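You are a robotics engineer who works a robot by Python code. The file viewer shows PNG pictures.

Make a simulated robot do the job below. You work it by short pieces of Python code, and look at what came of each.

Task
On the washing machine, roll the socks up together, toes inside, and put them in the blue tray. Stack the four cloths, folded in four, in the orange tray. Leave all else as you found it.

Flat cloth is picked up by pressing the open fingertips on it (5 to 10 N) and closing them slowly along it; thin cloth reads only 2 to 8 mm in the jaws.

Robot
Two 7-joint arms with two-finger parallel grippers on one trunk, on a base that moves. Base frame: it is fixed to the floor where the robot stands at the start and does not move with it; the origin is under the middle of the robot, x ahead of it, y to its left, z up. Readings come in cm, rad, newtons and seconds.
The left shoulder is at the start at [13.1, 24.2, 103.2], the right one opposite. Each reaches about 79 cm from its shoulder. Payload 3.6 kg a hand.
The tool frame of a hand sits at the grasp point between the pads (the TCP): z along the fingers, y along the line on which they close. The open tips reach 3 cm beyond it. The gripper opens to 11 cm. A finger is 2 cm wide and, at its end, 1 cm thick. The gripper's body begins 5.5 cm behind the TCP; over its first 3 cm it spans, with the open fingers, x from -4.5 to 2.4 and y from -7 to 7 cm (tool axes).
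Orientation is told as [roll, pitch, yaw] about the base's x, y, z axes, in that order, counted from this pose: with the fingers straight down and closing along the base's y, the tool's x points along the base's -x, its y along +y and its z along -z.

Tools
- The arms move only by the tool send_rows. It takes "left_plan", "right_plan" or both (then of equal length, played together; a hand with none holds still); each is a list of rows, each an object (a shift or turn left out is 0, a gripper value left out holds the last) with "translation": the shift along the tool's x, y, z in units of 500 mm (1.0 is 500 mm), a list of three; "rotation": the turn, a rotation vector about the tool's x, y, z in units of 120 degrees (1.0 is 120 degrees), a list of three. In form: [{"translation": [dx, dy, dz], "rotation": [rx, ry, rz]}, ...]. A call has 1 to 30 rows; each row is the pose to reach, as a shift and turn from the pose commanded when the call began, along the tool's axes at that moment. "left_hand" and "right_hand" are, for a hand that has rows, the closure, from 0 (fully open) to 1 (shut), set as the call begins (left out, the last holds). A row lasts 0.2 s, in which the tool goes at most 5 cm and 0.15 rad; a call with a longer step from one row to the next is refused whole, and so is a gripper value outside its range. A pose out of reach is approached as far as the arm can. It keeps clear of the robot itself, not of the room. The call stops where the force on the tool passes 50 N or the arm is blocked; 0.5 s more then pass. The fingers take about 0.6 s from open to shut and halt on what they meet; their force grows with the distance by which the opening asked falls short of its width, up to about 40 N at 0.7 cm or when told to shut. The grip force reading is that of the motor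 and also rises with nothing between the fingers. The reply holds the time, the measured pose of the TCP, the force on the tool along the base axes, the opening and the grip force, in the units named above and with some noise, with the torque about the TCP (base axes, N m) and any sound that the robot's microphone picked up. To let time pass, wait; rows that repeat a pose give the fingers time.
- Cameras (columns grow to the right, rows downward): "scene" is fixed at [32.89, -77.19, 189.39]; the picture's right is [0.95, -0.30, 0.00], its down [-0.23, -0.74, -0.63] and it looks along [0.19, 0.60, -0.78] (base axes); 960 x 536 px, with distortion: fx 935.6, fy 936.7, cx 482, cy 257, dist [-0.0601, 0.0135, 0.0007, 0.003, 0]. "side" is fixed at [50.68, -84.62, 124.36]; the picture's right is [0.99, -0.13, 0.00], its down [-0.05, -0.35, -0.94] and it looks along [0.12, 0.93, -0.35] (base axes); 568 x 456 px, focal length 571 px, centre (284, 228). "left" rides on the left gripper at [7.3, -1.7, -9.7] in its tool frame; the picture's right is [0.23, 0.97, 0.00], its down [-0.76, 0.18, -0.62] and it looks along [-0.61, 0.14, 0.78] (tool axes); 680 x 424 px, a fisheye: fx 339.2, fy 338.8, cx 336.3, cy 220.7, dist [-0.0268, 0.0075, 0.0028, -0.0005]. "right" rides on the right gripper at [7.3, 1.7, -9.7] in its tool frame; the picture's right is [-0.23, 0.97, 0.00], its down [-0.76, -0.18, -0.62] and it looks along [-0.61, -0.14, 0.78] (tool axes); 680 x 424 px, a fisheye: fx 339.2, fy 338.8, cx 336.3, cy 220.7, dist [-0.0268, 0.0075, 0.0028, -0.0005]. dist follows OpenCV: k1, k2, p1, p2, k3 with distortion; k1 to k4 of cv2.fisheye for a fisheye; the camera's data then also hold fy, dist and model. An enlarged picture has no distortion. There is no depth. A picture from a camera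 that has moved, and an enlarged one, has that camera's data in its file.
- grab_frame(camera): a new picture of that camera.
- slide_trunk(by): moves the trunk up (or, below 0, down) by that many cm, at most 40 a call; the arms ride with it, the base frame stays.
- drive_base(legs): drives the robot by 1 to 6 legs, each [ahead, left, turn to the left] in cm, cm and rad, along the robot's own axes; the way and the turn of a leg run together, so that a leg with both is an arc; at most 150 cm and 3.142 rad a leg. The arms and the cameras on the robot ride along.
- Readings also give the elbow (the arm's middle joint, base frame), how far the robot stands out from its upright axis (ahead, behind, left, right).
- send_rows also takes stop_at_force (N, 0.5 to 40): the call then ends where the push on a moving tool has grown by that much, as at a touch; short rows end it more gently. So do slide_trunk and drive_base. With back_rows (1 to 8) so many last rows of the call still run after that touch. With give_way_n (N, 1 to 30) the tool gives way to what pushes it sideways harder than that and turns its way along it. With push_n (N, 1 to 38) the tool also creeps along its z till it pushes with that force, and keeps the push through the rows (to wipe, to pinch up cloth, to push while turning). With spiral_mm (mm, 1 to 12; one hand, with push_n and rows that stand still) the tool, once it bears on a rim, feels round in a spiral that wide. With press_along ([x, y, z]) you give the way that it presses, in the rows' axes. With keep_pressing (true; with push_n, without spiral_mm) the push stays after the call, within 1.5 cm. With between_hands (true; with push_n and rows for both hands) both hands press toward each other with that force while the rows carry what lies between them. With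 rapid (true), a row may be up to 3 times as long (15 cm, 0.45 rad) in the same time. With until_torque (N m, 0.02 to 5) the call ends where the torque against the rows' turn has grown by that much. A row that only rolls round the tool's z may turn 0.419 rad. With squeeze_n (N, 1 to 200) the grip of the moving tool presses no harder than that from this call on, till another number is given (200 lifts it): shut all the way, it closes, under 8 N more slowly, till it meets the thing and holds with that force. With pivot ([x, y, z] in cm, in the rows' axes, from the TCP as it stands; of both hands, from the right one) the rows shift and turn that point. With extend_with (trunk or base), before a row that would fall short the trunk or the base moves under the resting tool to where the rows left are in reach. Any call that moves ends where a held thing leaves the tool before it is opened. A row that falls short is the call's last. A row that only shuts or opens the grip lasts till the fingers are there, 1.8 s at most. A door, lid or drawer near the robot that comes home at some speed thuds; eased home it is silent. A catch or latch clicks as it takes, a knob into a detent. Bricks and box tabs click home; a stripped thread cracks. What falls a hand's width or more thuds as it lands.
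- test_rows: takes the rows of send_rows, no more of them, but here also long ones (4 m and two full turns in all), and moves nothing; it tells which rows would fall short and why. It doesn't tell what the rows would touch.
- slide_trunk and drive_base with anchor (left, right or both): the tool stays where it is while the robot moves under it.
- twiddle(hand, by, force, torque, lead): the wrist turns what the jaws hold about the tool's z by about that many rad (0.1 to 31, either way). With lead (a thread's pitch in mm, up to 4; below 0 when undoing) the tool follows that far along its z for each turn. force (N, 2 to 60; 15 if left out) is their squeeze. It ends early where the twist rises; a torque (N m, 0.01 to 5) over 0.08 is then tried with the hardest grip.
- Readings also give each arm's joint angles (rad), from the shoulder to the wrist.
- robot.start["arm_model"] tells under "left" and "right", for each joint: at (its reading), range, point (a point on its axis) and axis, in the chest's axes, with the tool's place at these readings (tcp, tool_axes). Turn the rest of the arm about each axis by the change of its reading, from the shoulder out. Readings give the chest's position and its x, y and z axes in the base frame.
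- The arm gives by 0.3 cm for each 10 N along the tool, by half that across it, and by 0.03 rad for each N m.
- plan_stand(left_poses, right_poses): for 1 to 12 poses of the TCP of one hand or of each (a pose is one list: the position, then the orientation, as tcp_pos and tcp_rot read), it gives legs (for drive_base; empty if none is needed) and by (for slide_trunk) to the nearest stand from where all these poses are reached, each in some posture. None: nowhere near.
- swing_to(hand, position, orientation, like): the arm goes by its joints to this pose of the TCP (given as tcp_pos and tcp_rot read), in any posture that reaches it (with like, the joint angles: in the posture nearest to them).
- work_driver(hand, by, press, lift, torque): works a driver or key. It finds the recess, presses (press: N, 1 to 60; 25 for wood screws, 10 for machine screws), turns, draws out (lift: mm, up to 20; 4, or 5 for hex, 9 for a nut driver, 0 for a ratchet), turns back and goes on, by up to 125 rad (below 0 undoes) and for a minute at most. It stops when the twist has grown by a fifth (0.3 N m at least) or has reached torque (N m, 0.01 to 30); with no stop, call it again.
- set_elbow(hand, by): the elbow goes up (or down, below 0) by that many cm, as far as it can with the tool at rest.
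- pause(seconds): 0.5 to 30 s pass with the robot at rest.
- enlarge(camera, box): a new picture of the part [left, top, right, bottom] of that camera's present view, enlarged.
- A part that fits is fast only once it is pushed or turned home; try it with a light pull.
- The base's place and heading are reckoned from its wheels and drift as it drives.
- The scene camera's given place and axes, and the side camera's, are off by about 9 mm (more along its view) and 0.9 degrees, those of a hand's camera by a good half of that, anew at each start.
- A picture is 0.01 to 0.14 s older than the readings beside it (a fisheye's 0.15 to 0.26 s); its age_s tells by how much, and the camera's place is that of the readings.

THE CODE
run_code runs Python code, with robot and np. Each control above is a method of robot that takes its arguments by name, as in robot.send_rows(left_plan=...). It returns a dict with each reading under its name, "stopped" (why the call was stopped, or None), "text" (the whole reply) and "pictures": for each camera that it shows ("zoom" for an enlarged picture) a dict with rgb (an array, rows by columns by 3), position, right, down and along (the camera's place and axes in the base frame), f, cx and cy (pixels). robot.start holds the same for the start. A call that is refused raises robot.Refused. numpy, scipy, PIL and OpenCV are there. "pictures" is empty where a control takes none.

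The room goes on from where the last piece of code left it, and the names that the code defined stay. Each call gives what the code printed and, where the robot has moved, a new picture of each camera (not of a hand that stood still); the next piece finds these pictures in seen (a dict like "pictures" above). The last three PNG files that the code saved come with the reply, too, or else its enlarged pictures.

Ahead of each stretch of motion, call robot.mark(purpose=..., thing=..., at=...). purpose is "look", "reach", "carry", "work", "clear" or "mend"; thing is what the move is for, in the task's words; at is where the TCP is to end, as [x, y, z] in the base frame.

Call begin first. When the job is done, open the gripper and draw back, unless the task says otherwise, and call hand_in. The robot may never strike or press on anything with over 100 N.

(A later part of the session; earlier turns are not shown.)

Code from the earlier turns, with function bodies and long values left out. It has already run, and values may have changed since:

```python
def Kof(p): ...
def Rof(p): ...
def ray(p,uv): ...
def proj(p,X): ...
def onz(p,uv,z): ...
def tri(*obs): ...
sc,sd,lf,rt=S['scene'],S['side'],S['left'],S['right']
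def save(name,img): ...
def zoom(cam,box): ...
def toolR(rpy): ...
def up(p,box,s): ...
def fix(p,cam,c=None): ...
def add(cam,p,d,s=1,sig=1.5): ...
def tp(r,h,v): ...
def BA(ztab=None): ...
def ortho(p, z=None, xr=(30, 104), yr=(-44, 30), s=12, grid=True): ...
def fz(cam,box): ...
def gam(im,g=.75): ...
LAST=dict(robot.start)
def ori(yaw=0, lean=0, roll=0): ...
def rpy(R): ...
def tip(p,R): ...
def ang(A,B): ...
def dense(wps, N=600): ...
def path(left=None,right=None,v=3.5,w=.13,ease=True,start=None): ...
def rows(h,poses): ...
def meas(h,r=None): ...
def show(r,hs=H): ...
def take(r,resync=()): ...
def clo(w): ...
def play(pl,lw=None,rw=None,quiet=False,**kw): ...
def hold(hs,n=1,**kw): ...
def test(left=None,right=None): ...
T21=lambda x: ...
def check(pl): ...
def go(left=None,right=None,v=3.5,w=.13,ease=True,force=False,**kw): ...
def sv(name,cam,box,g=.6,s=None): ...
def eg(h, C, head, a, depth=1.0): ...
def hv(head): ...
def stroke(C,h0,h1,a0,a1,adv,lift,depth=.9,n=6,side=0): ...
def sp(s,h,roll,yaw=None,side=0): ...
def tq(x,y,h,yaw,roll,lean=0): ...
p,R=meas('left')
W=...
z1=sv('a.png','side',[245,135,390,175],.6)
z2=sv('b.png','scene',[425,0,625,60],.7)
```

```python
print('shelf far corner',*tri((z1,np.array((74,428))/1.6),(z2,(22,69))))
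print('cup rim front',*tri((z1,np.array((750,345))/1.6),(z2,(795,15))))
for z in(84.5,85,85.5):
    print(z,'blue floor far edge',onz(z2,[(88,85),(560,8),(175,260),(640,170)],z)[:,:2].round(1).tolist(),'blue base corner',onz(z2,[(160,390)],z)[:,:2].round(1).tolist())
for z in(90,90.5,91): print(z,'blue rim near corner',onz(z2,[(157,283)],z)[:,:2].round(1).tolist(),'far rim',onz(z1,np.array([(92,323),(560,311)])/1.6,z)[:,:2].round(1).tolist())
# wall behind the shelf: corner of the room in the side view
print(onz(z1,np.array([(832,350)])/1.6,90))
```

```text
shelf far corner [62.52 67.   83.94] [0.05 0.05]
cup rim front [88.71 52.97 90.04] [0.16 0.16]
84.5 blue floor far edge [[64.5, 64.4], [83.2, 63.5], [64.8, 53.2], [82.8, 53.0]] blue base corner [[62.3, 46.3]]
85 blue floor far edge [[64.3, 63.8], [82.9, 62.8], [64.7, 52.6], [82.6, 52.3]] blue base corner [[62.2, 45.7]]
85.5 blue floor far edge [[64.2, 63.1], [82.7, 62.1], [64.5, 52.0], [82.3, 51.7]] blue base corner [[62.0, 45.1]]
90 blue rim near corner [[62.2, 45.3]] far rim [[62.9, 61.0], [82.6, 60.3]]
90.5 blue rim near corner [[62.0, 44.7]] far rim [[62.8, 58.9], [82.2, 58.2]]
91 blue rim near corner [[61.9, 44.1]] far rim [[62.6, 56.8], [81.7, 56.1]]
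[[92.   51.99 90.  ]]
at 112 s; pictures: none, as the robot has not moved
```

```python
robot.mark(purpose='carry',thing='rolled socks into the blue tray',at=[69.5,55,91])
W=[tq(49.1,10.3,7.5,3,-48),tq(49.5,13,15,10,-36),tq(57,34,21,50,-28),tq(67,52,20,85,-28),tq(70,55,15,88,-28)]
r=go(left=W,v=3.6,w=.14)
print(r['left_elbow'])
zs=sv('a.png','side',[230,80,390,200],.55); zb=sv('b.png','left',[100,0,600,300],.6)
```

```text
t 116.4 rows 19 wall 66
  left [ 68.83  55.1  102.39] rpy [-28.   0.  88.] F [0.0, 0.4, -0.1] w 0.9 g 17.1
[34.01, 42.89, 115.8]
at 117 s; pictures: scene, left, side, a.png, b.png
```

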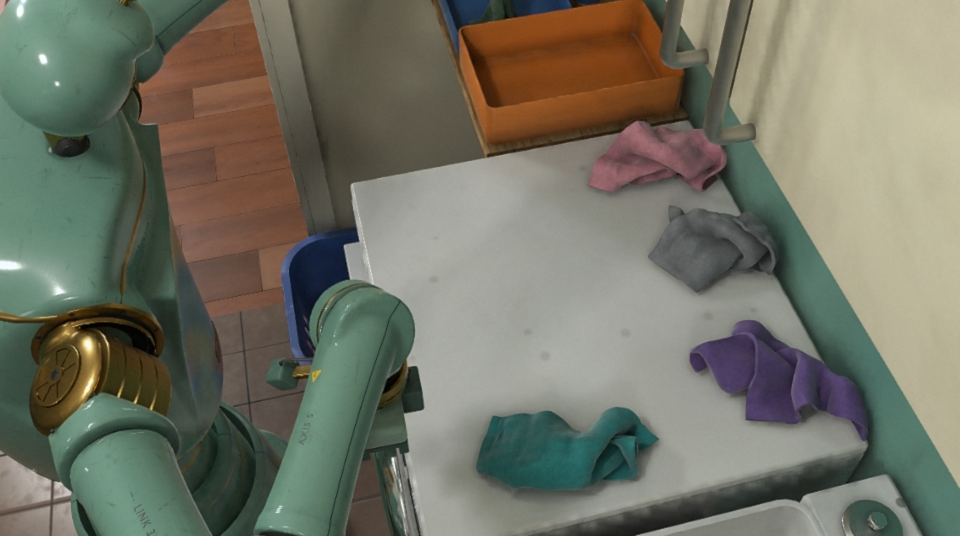

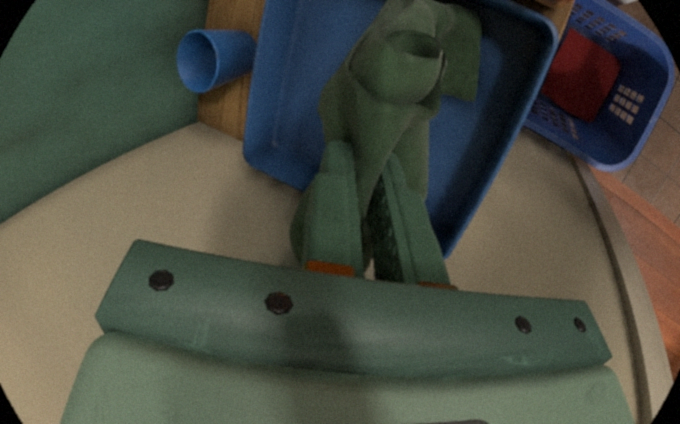

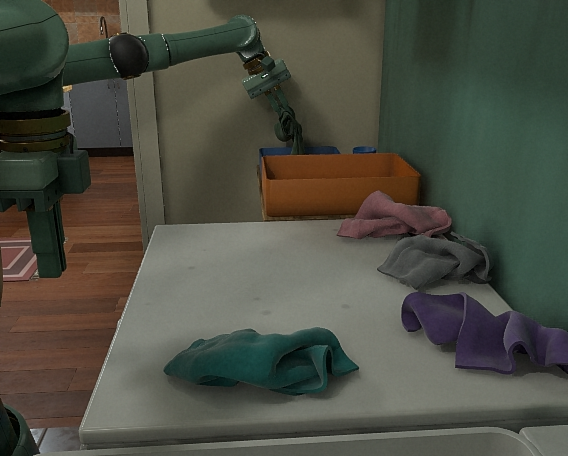

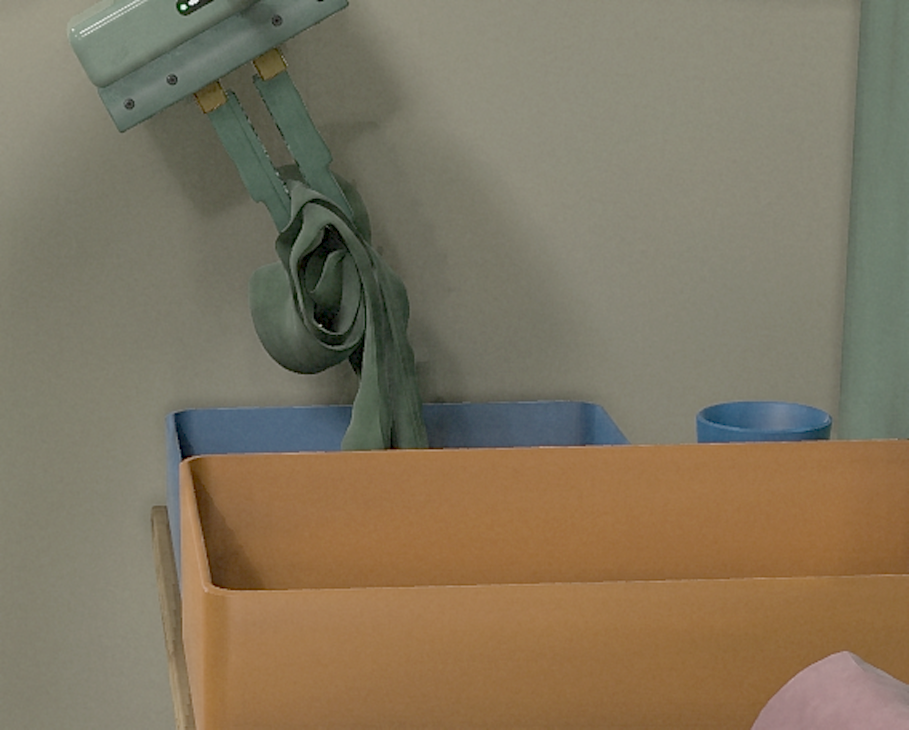

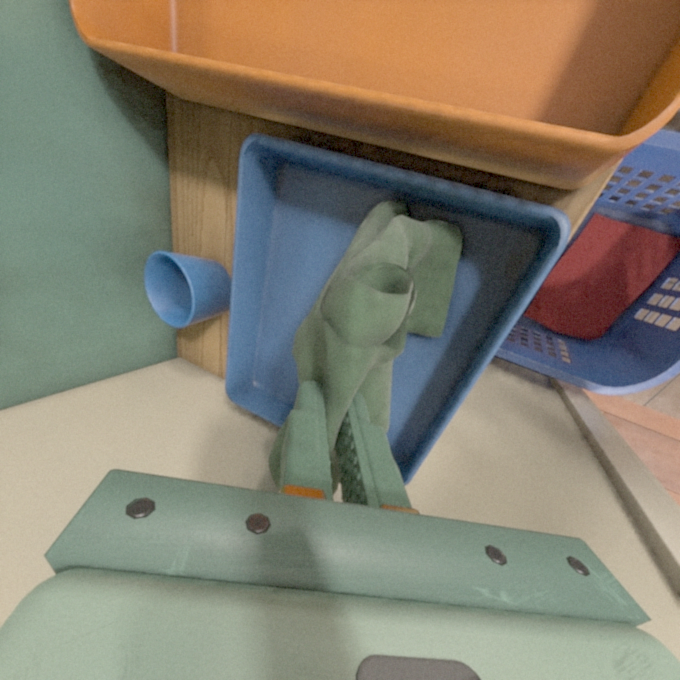

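```python
print('rim',onz(zb,[(243,137),(568,213),(228,400)],89.4).round(1))
print('floor corners',onz(zb,[(278,172),(255,388)],84.4).round(1))
print('cuff',onz(zb,[(461,226),(443,336),(412,218),(385,203)],84.8).round(1))
print('orange',onz(zb,[(78,38),(625,135)],92.3).round(1),onz(zb,[(578,188)],84.3).round(1))
zc=sv('b.png','left',[300,0,520,200],.6)
```

```text
rim [[84.2 44.7 89.4]
 [63.9 45.6 89.4]
 [85.1 65.2 89.4]]
floor corners [[84.6 45.5 84.4]
 [85.1 65.4 84.4]]
cuff [[69.1 46.6 84.8]
 [67.1 53.4 84.8]
 [72.5 46.7 84.8]
 [74.8 46.2 84.8]]
orange [[95.4 41.8 92.3]
 [63.8 43.6 92.3]] [[63.6 43.8 84.3]]
at 117 s; pictures: b.png
```

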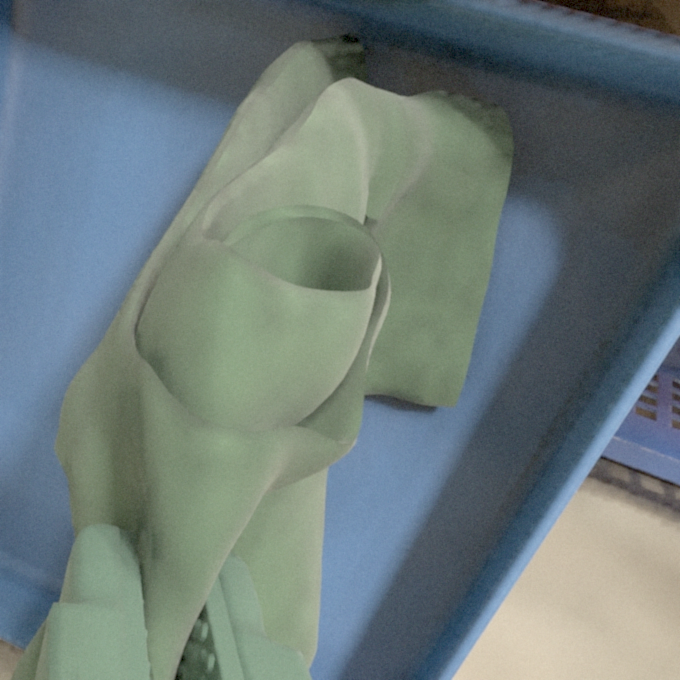

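```python
def tz(x,y,z,yaw,roll,lean=0): return tip([x,y,z],ori(yaw,lean,roll))
W=[tz(72.6,54.2,96,92,-26),tz(75.0,53.4,91.6,96,-28),tz(73.4,52.6,90.0,98,-35),tz(71.3,52.2,88.5,99,-39)]
r=go(left=W,v=2.0,w=.1)
zb=sv('b.png','left',[100,0,600,300],.6); z2=sv('a.png','scene',[425,0,625,60],.7)
```

```text
Traceback (most recent call last):
  File "code52", line 4, in <module>
    r=go(left=W,v=2.0,w=.1)
  File "code15", line 8, in go
    if t and not force: raise RuntimeError(t)
                        ^^^^^^^^^^^^^^^^^^^^^
RuntimeError: left hand would fall short: row 2, 3, 4, 5, 6 (row 2: the arm is stretched; short by 1.8 cm and 0.035 rad; another posture of the arm reaches the last pose; with extend_with the robot looks for a place from which the rows are in reach)
at 117 s; pictures: scene, side
```

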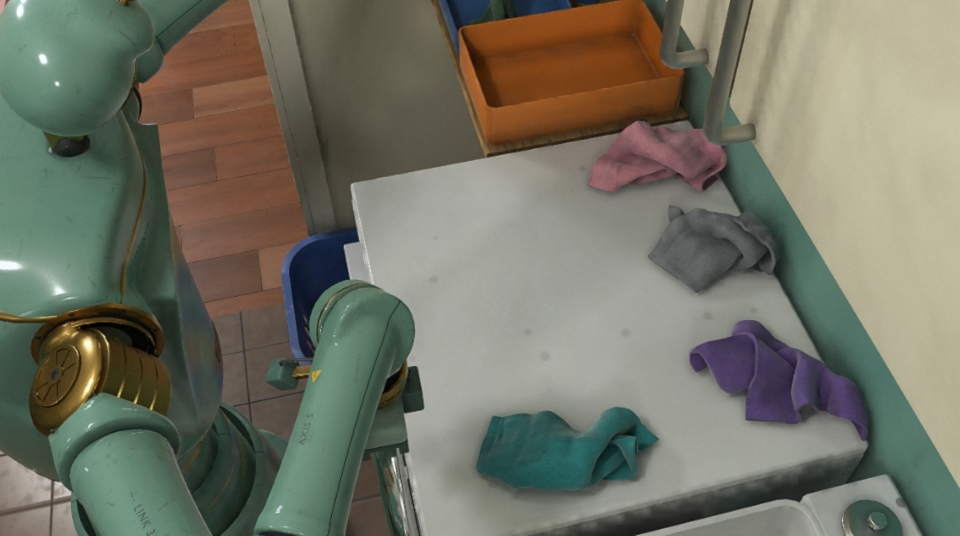

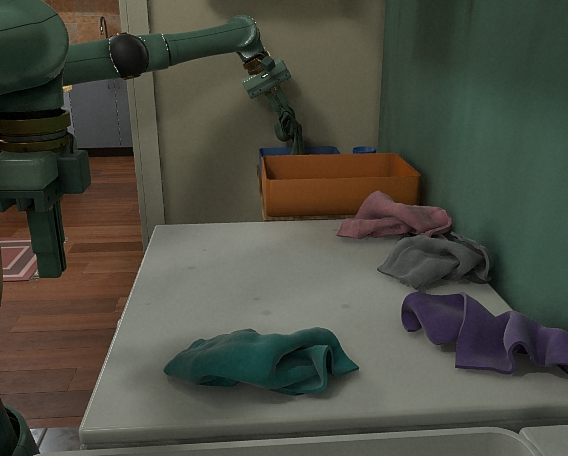

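```python
r=robot.slide_trunk(by=-18,anchor='both'); take(r); show(r); print(r['chest position'],r['chest axes'],r['left_elbow'],r['right_elbow'],r['stands out'])
t=check(path(left=W,v=2.0,w=.1)); print(t)
if t is None:
    r=go(left=W,v=2.0,w=.1)
    zb=sv('b.png','left',[100,0,600,300],.6); z2=sv('a.png','scene',[425,0,625,60],.7)
```

```text
left [ 68.87  55.09 102.42] rpy [-28.   0.  88.] F [0.2, 0.3, -0.4] w 0.9 g 16.9
  right [ 34.19 -29.98 102.24] rpy [-0.  0. -5.] F [-0.2, 0.2, -0.2] w 0.5 g 0.0
[13.74, 0.02, 98.69] [[0.9253, -0.0001, -0.3792], [0.0, 1.0, -0.0002], [0.3792, 0.0001, 0.9253]] [35.37, 46.8, 106.28] [23.3, -53.0, 107.52] [71.0, 27.0, 62.0, 59.0]
None
t 122.4 rows 9 wall 27
  left [69.59 51.86 90.7 ] rpy [-39.   0.  99.] F [0.1, 0.5, 0.6] w 0.87 g 19.3
at 123 s; pictures: scene, left, side, b.png, a.png
```

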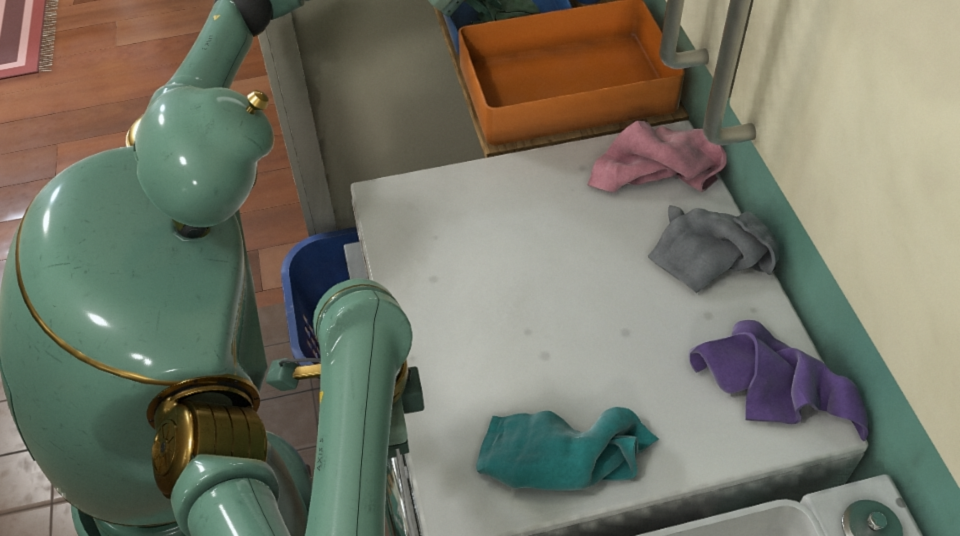

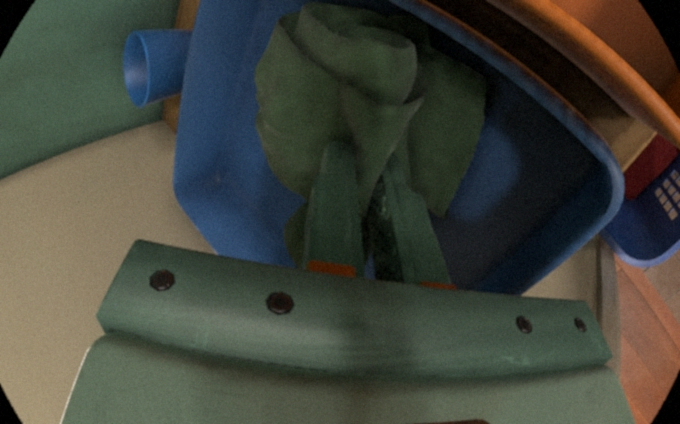

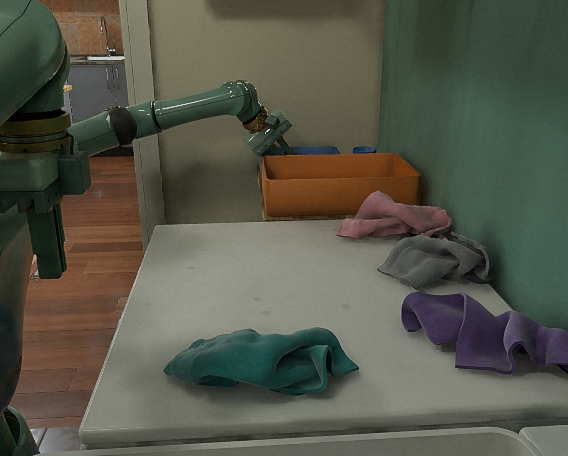

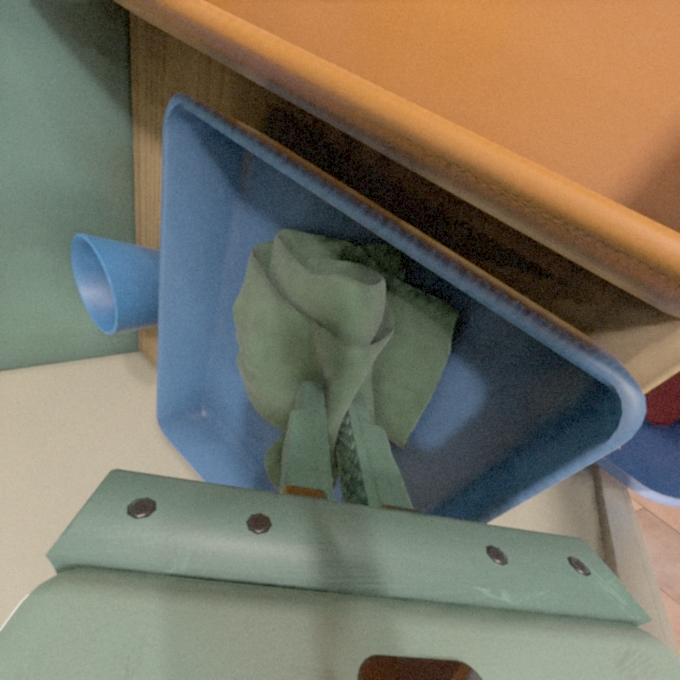

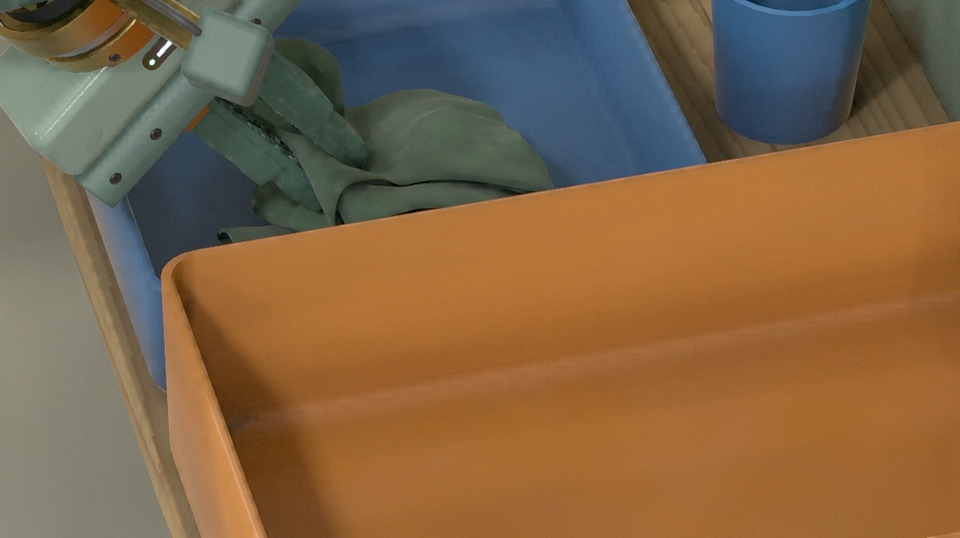

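```python
r=go(left=[tz(70.2,52.0,88.5,99,-40)],v=.7,ease=False)
robot.mark(purpose='clear',thing='rolled socks',at=[68,52,101])
r=go(left=[tz(69.4,51.9,88.7,99,-40)],lw=2.8,v=.28,ease=False,squeeze_n=200)
r=go(left=[tz(67.2,51.6,90.3,99,-38),tz(66.5,51.5,94,96,-30),tz(68,51,98,85,-22)],v=2.5)
zb=sv('b.png','left',[200,0,520,230],.6); z2=sv('a.png','scene',[440,0,590,40],.6)
```

```text
t 124.6 rows 2 wall 8
  left [68.49 51.62 90.63] rpy [-40.   0.  99.] F [0.0, 0.2, 0.9] w 0.87 g 19.9
t 125.6 rows 3 wall 8
  left [67.73 51.56 90.85] rpy [-40.   0.  99.] F [-0.1, 0.7, 0.2] w 2.79 g 0.1
t 127.8 rows 6 wall 13
  left [ 67.06  51.12 100.66] rpy [-22.   0.  85.] F [-0.2, 0.3, -0.2] w 2.79 g 0.1
at 128 s; pictures: scene, left, side, b.png, a.png
```

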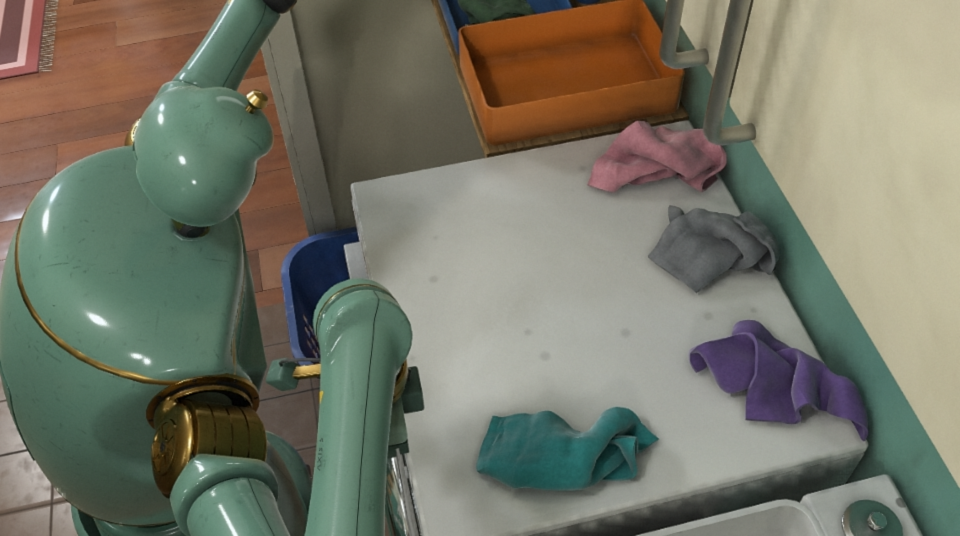

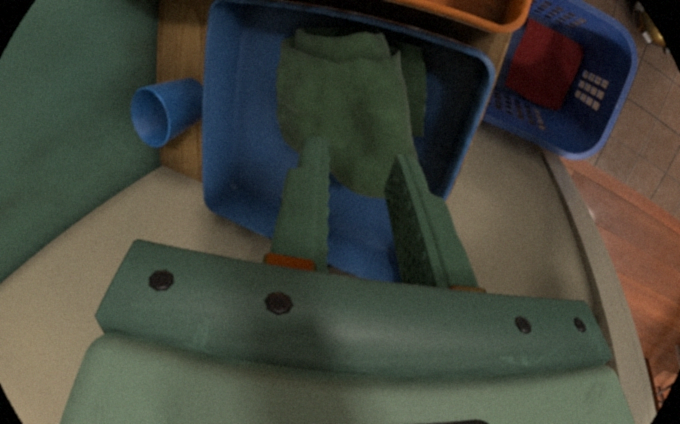

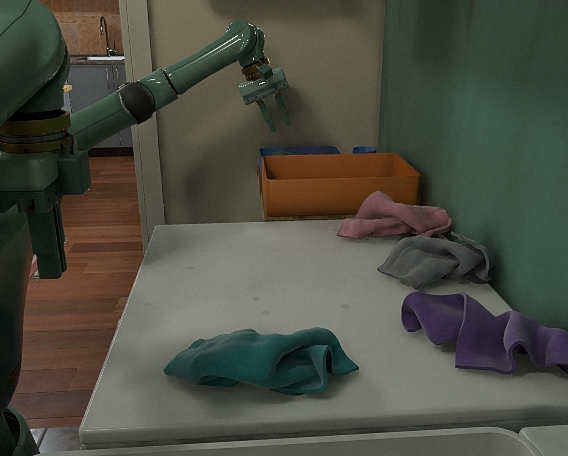

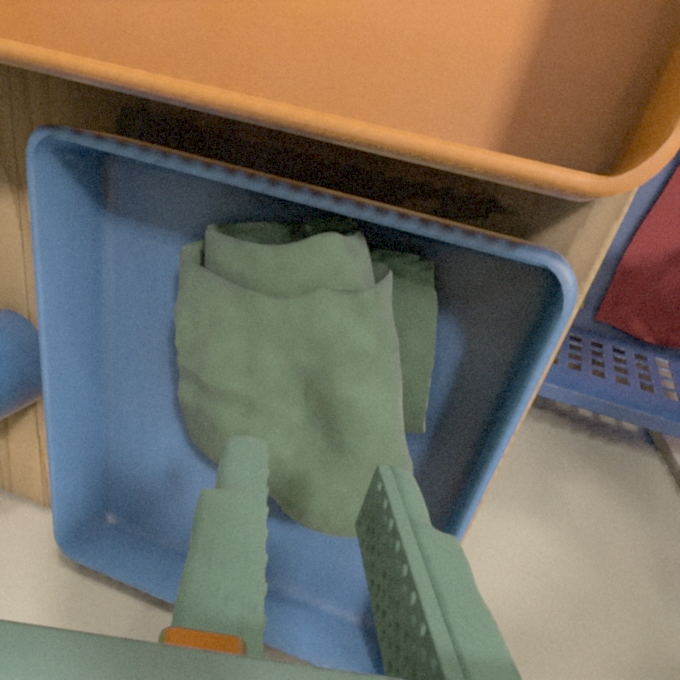

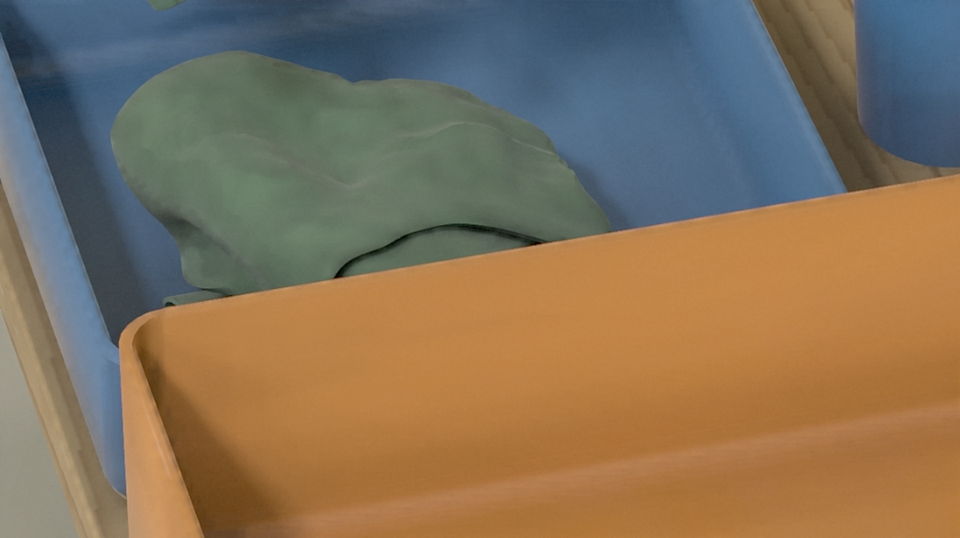

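```python
zt1=sv('a.png','scene',[465,395,675,505],.65); zt2=sv('b.png','side',[155,315,370,405],.55,1.7); zt3=sv('c.png','right',[330,150,490,280],.7)
```

```text
at 128 s; pictures: a.png, b.png, c.png
```

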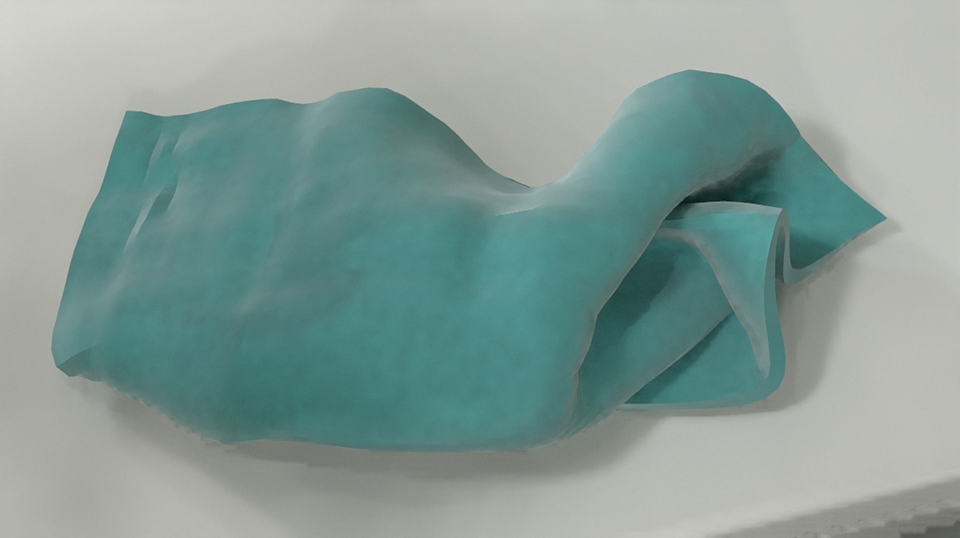

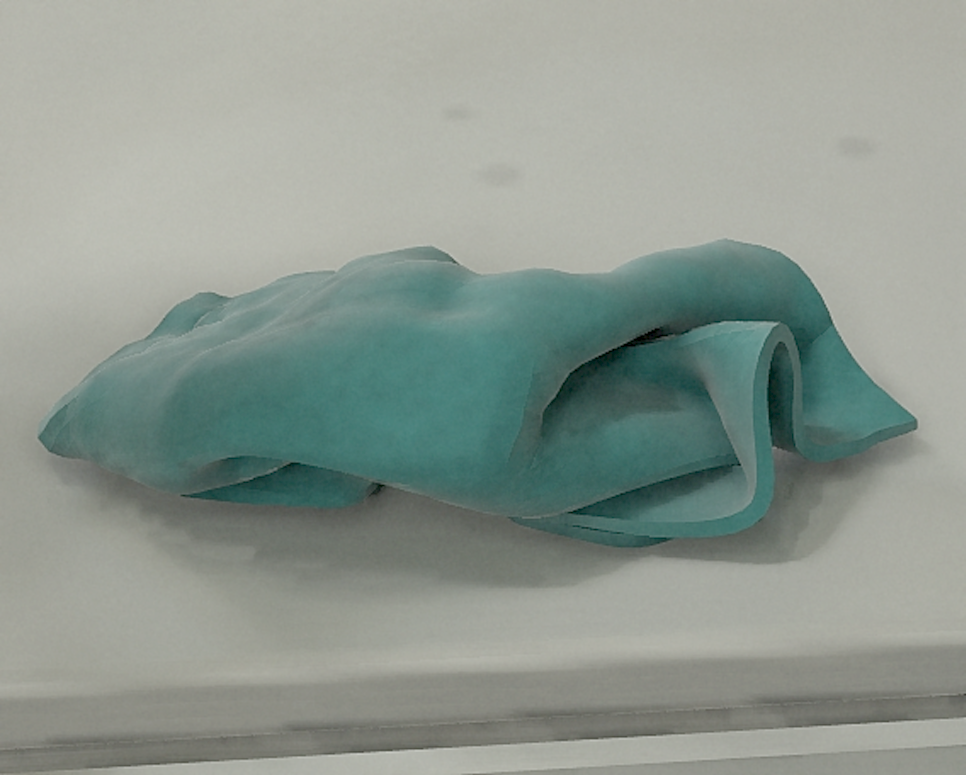

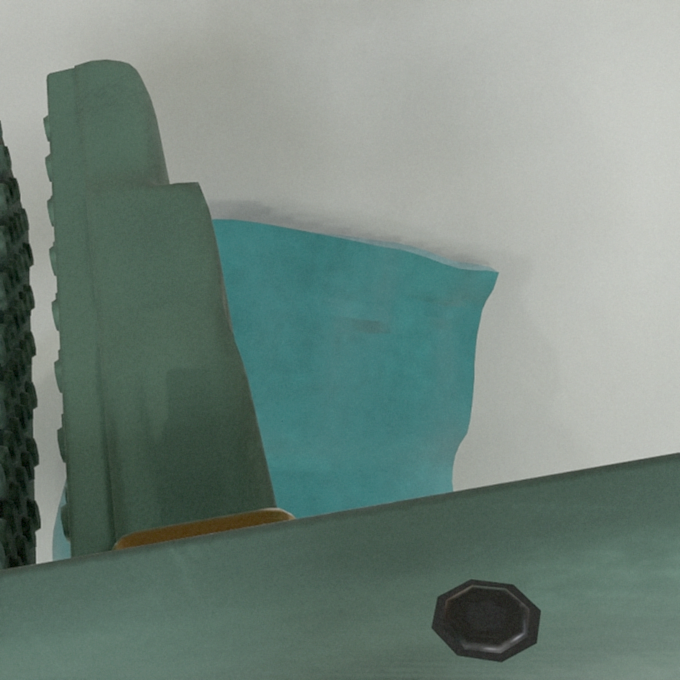

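```python
zp1=sv('a.png','scene',[680,310,880,450],.55); zg1=sv('b.png','scene',[570,110,790,300],.6); zp2=sv('c.png','side',[330,180,568,385],.5,1.8)
```

```text
at 128 s; pictures: a.png, b.png, c.png
```

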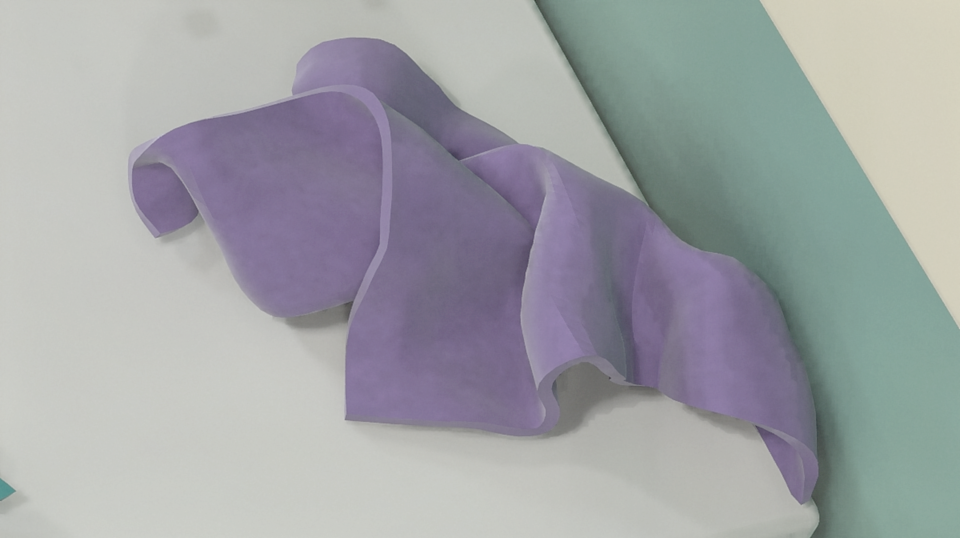

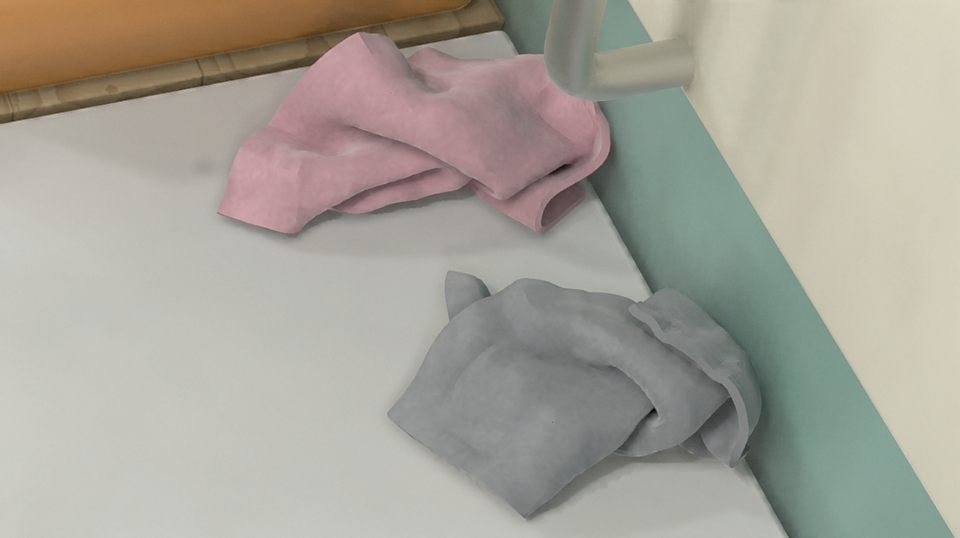

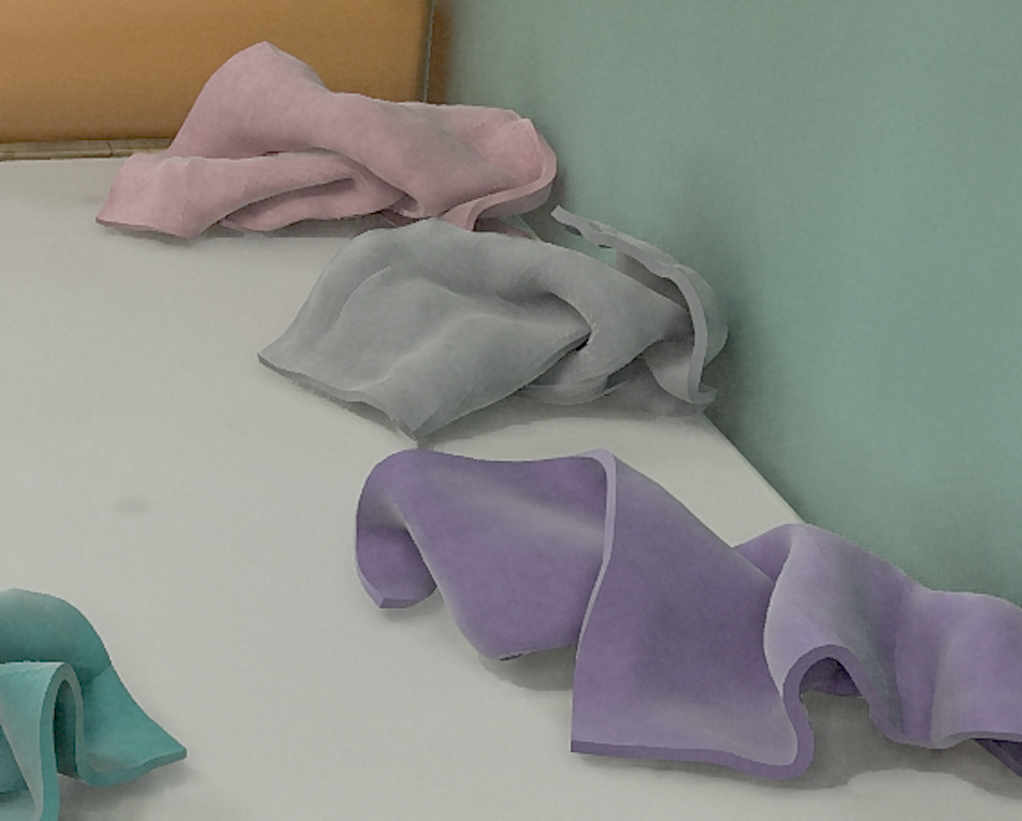

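```python
def T2(za,a,zb,b,sa=1,sb=1.7):
    X,e=tri((za,np.array(a)/sa),(zb,np.array(b)/sb)); return X,round(float(e[0]),2)
print('tip',T2(zt1,(885,218),zt2,(916,425)))
print('edgeA',T2(zt1,(800,138),zt2,(831,326)))
print('edgeB',T2(zt1,(793,281),zt2,(822,456)))
print('arch',T2(zt1,(781,210),zt2,(779,324)))
print('T2',T2(zt1,(127,111),zt2,(203,294)),tri((zt1,(127,111)),(zt3,(498,272))))
print('purple A',T2(zp1,(156,238),zp2,(383,606),sb=1.8),'B',T2(zp1,(346,418),zp2,(572,742),sb=1.8),'peak',T2(zp1,(370,92),zp2,(605,453),sb=1.8))
```

```text
tip (array([ 66.08, -31.43,  85.85]), 0.05)
edgeA (array([ 64.27, -29.42,  87.66]), 0.06)
edgeB (array([ 63.26, -32.39,  85.8 ]), 0.12)
arch (array([ 62.36, -32.11,  89.62]), 0.11)
T2 (array([ 47.94, -22.32,  85.53]), 0.04) (array([ 47.89, -22.32,  85.45]), array([0.03, 0.03]))
purple A (array([ 74.41, -24.03,  85.54]), 0.0) B (array([ 77.36, -32.04,  85.62]), 0.04) peak (array([ 81.59, -23.33,  90.15]), 0.03)
at 128 s; pictures: none, as the robot has not moved
```

```python
RT=ori(-15,4,0); g=np.array([64.55,-31.0])
robot.mark(purpose='reach',thing='corner of the teal cloth',at=[*g,88.1])
r=go([tip([58,40,101],ori(50,0,-15)),tip([48,28,101],ori(10,0,-5)),tip([44,22,100],ori(0,0,0))],
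     [tip([50,-30.5,97],ori(-10,2,0)),tip([*g,92],RT),tip([*g,85.5],RT)],lw=5,rw=5.2,v=4)
zb=sv('b.png','right',[200,40,520,260],.65); zs=sv('a.png','side',[270,290,400,400],.55)
```

```text
Traceback (most recent call last):
  File "code58", line 4, in <module>
    r=go([tip([58,40,101],ori(50,0,-15)),tip([48,28,101],ori(10,0,-5)),tip([44,22,100],ori(0,0,0))],
  File "code15", line 8, in go
    if t and not force: raise RuntimeError(t)
                        ^^^^^^^^^^^^^^^^^^^^^
RuntimeError: left hand would fall short: row 9, 10, 11, 12, 13, 14 (row 9: joint 1, 5 at its end (1 is at the shoulder); short by 1.2 cm and 0.07 rad; another posture of the arm reaches the last pose; with extend_with the robot looks for a place from which the rows are in reach)
at 128 s; pictures: scene, side
```

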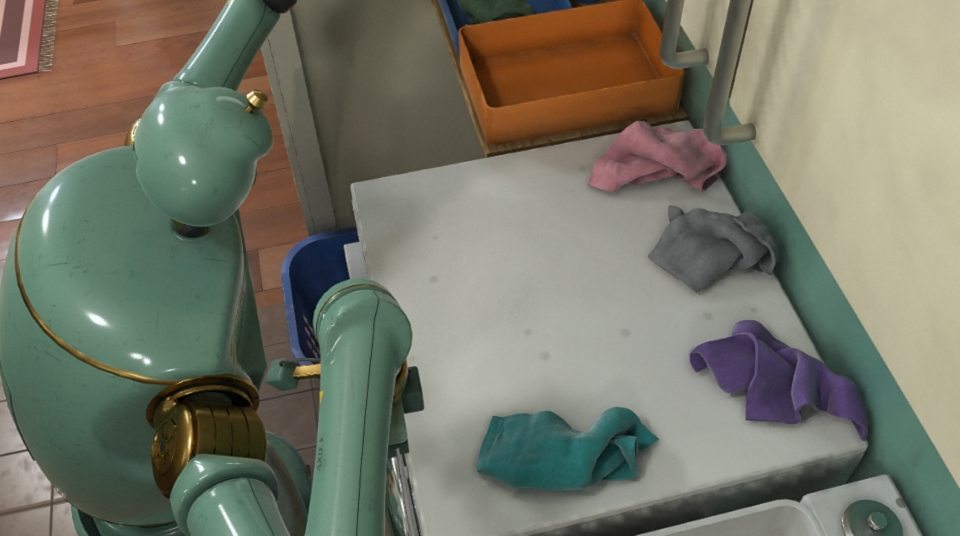

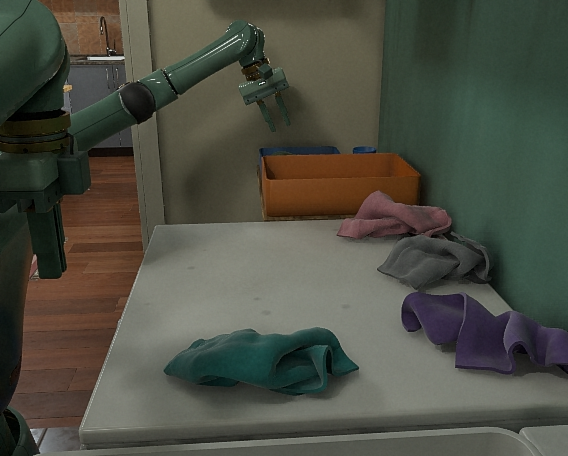

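```python
r=go([tip([62,40,100],ori(50,10,-22)),tip([56,28,99],ori(10,15,-30)),tip([53,18,97],ori(-5,15,-40))],
     [tip([50,-30.5,97],ori(-10,2,0)),tip([*g,92],RT),tip([*g,85.5],RT)],lw=5,rw=5.2,v=4)
zb=sv('b.png','right',[200,40,520,260],.65); zs=sv('a.png','side',[270,290,400,400],.55)
```

```text
t 131.3 rows 15 wall 4
  left [52.65 20.04 99.18] rpy [-40. -15.  -5.] F [0.4, 0.2, -0.4] w 4.99 g 0.1
  right [ 64.36 -30.92  88.53] rpy [ -0.  -4. -15.] F [0.2, 0.1, 0.1] w 5.18 g 0.1
at 131 s; pictures: scene, right, left, side, b.png, a.png
```

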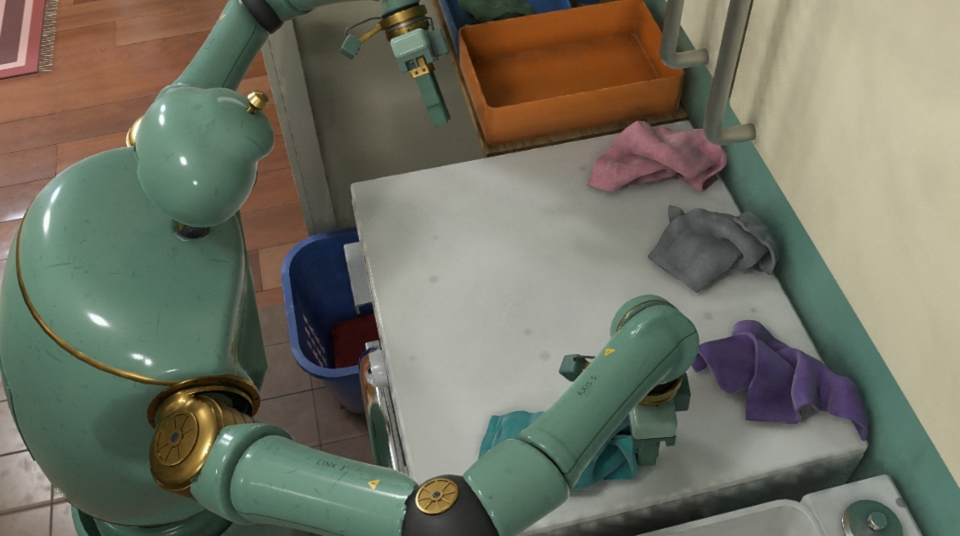

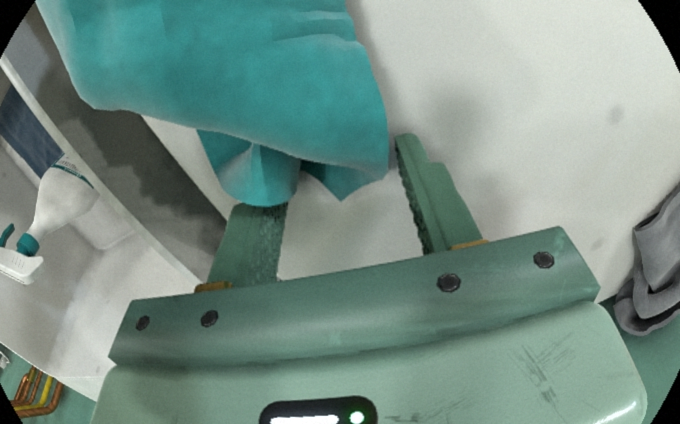

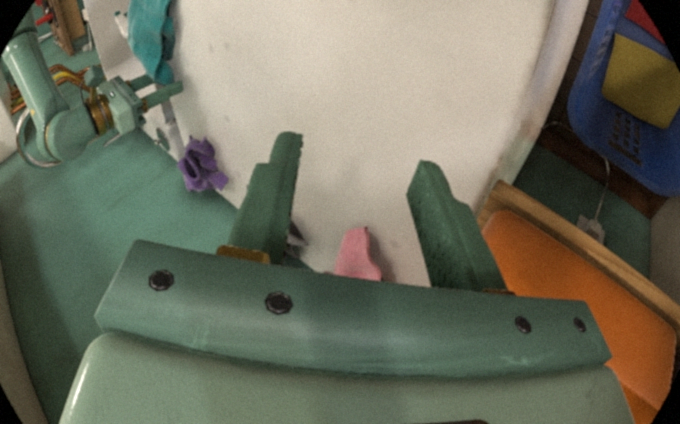

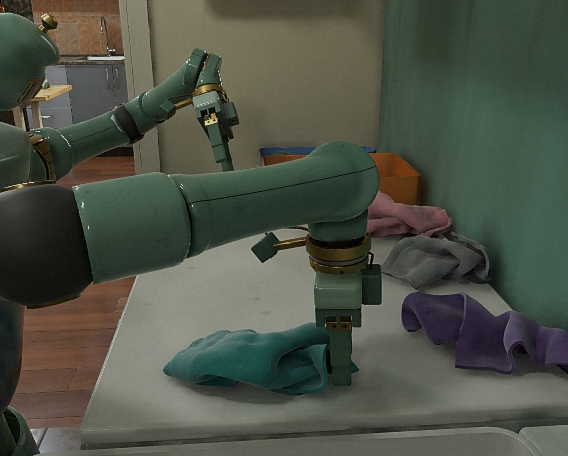

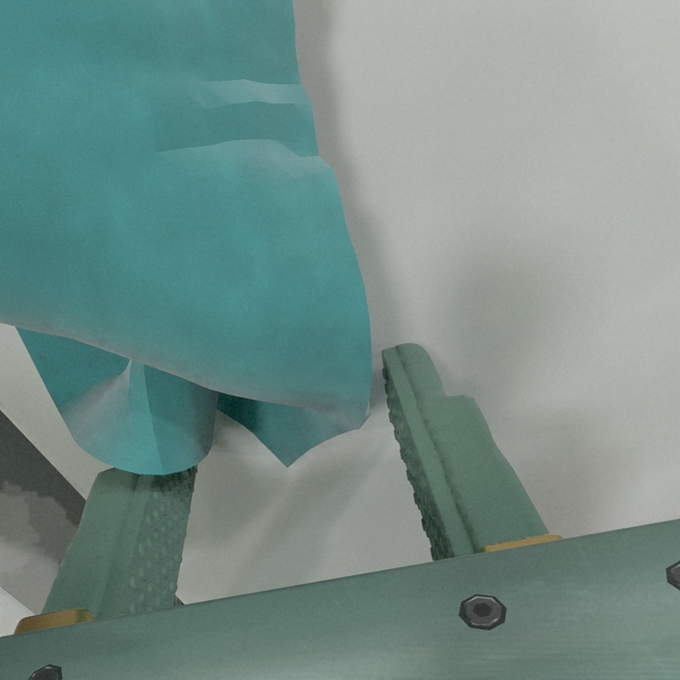

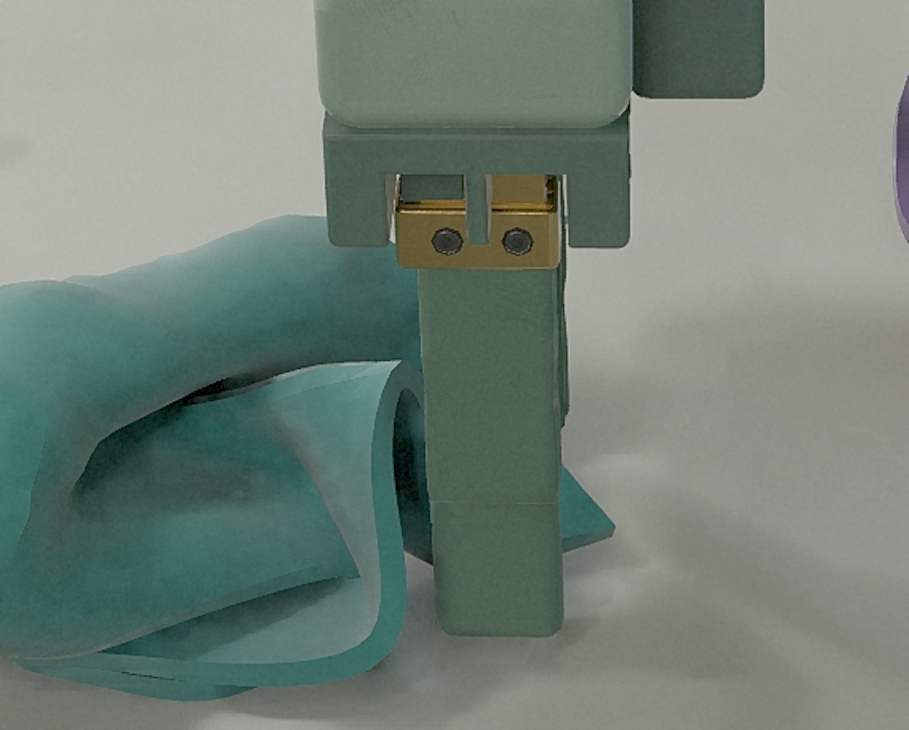

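```python
r=go(right=[tip([g[0]+.2,g[1],85.1],RT)],v=1,ease=False)
r=hold(['right'],3,rw=0,squeeze_n=25)
zb=sv('b.png','right',[200,40,520,260],.65)
```

```text
t 131.9 rows 1 wall 2
  right [ 64.6  -30.97  88.16] rpy [ -0.  -4. -15.] F [0.2, -0.1, -0.1] w 5.18 g 0.1
t 134.7 rows 3 wall 7
  right [ 64.54 -30.96  88.15] rpy [ -1.  -4. -15.] F [0.3, 0.0, 0.3] w 0.47 g 25.4
at 135 s; pictures: scene, right, side, b.png
```

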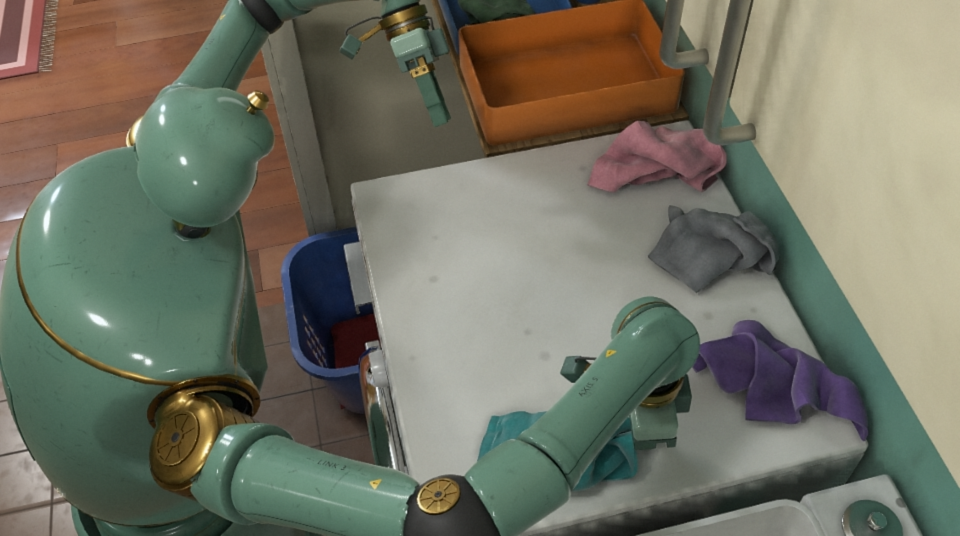

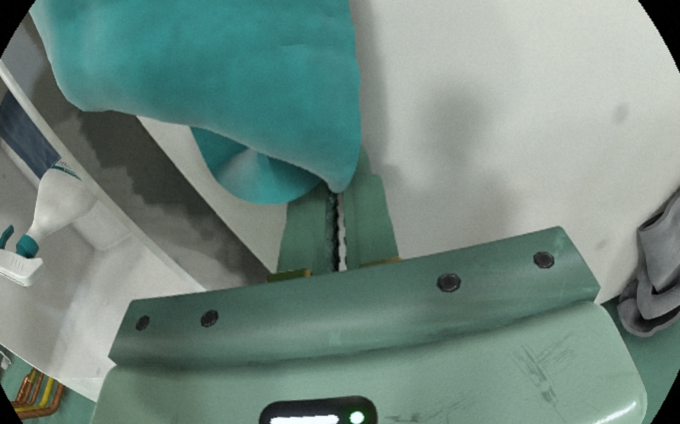

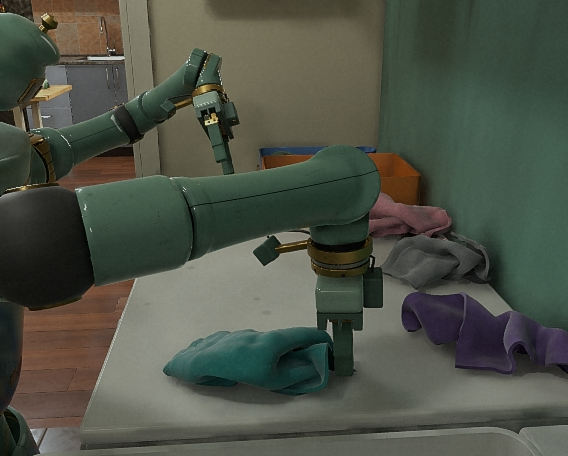

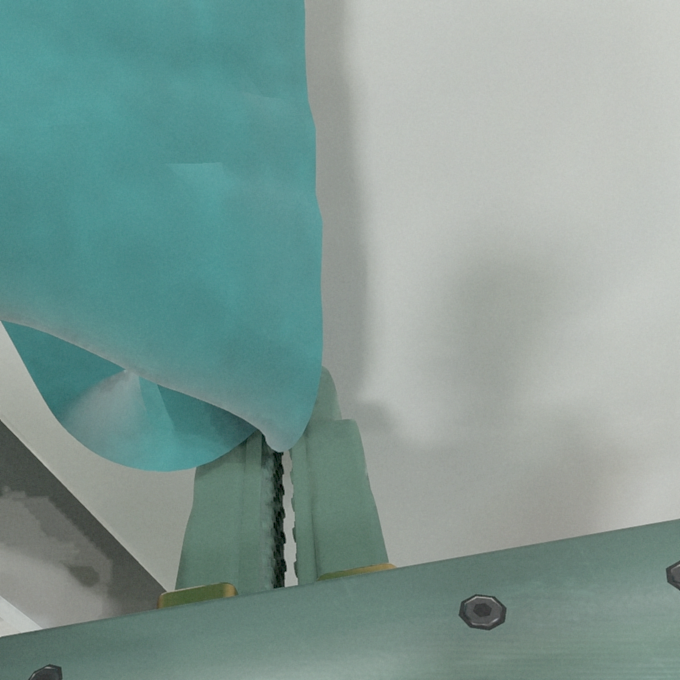

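```python
robot.mark(purpose='work',thing='shake out the teal cloth',at=[55,-10,118])
r=go(right=[tip([64,-29,93],ori(-12,15)),tip([61,-20,107],ori(-5,42)),tip([58,-9,118],ori(5,65))],v=4.2)
zs=sv('a.png','side',[130,20,400,340],.55,1.9); zb=sv('b.png','left',[0,0,400,300],.6)
```

```text
t 137.4 rows 11 wall 8
  right [ 55.32  -9.15 119.34] rpy [ -0. -65.   5.] F [1.5, -0.5, -0.7] w 0.47 g 24.8
at 138 s; pictures: scene, right, side, a.png, b.png
```

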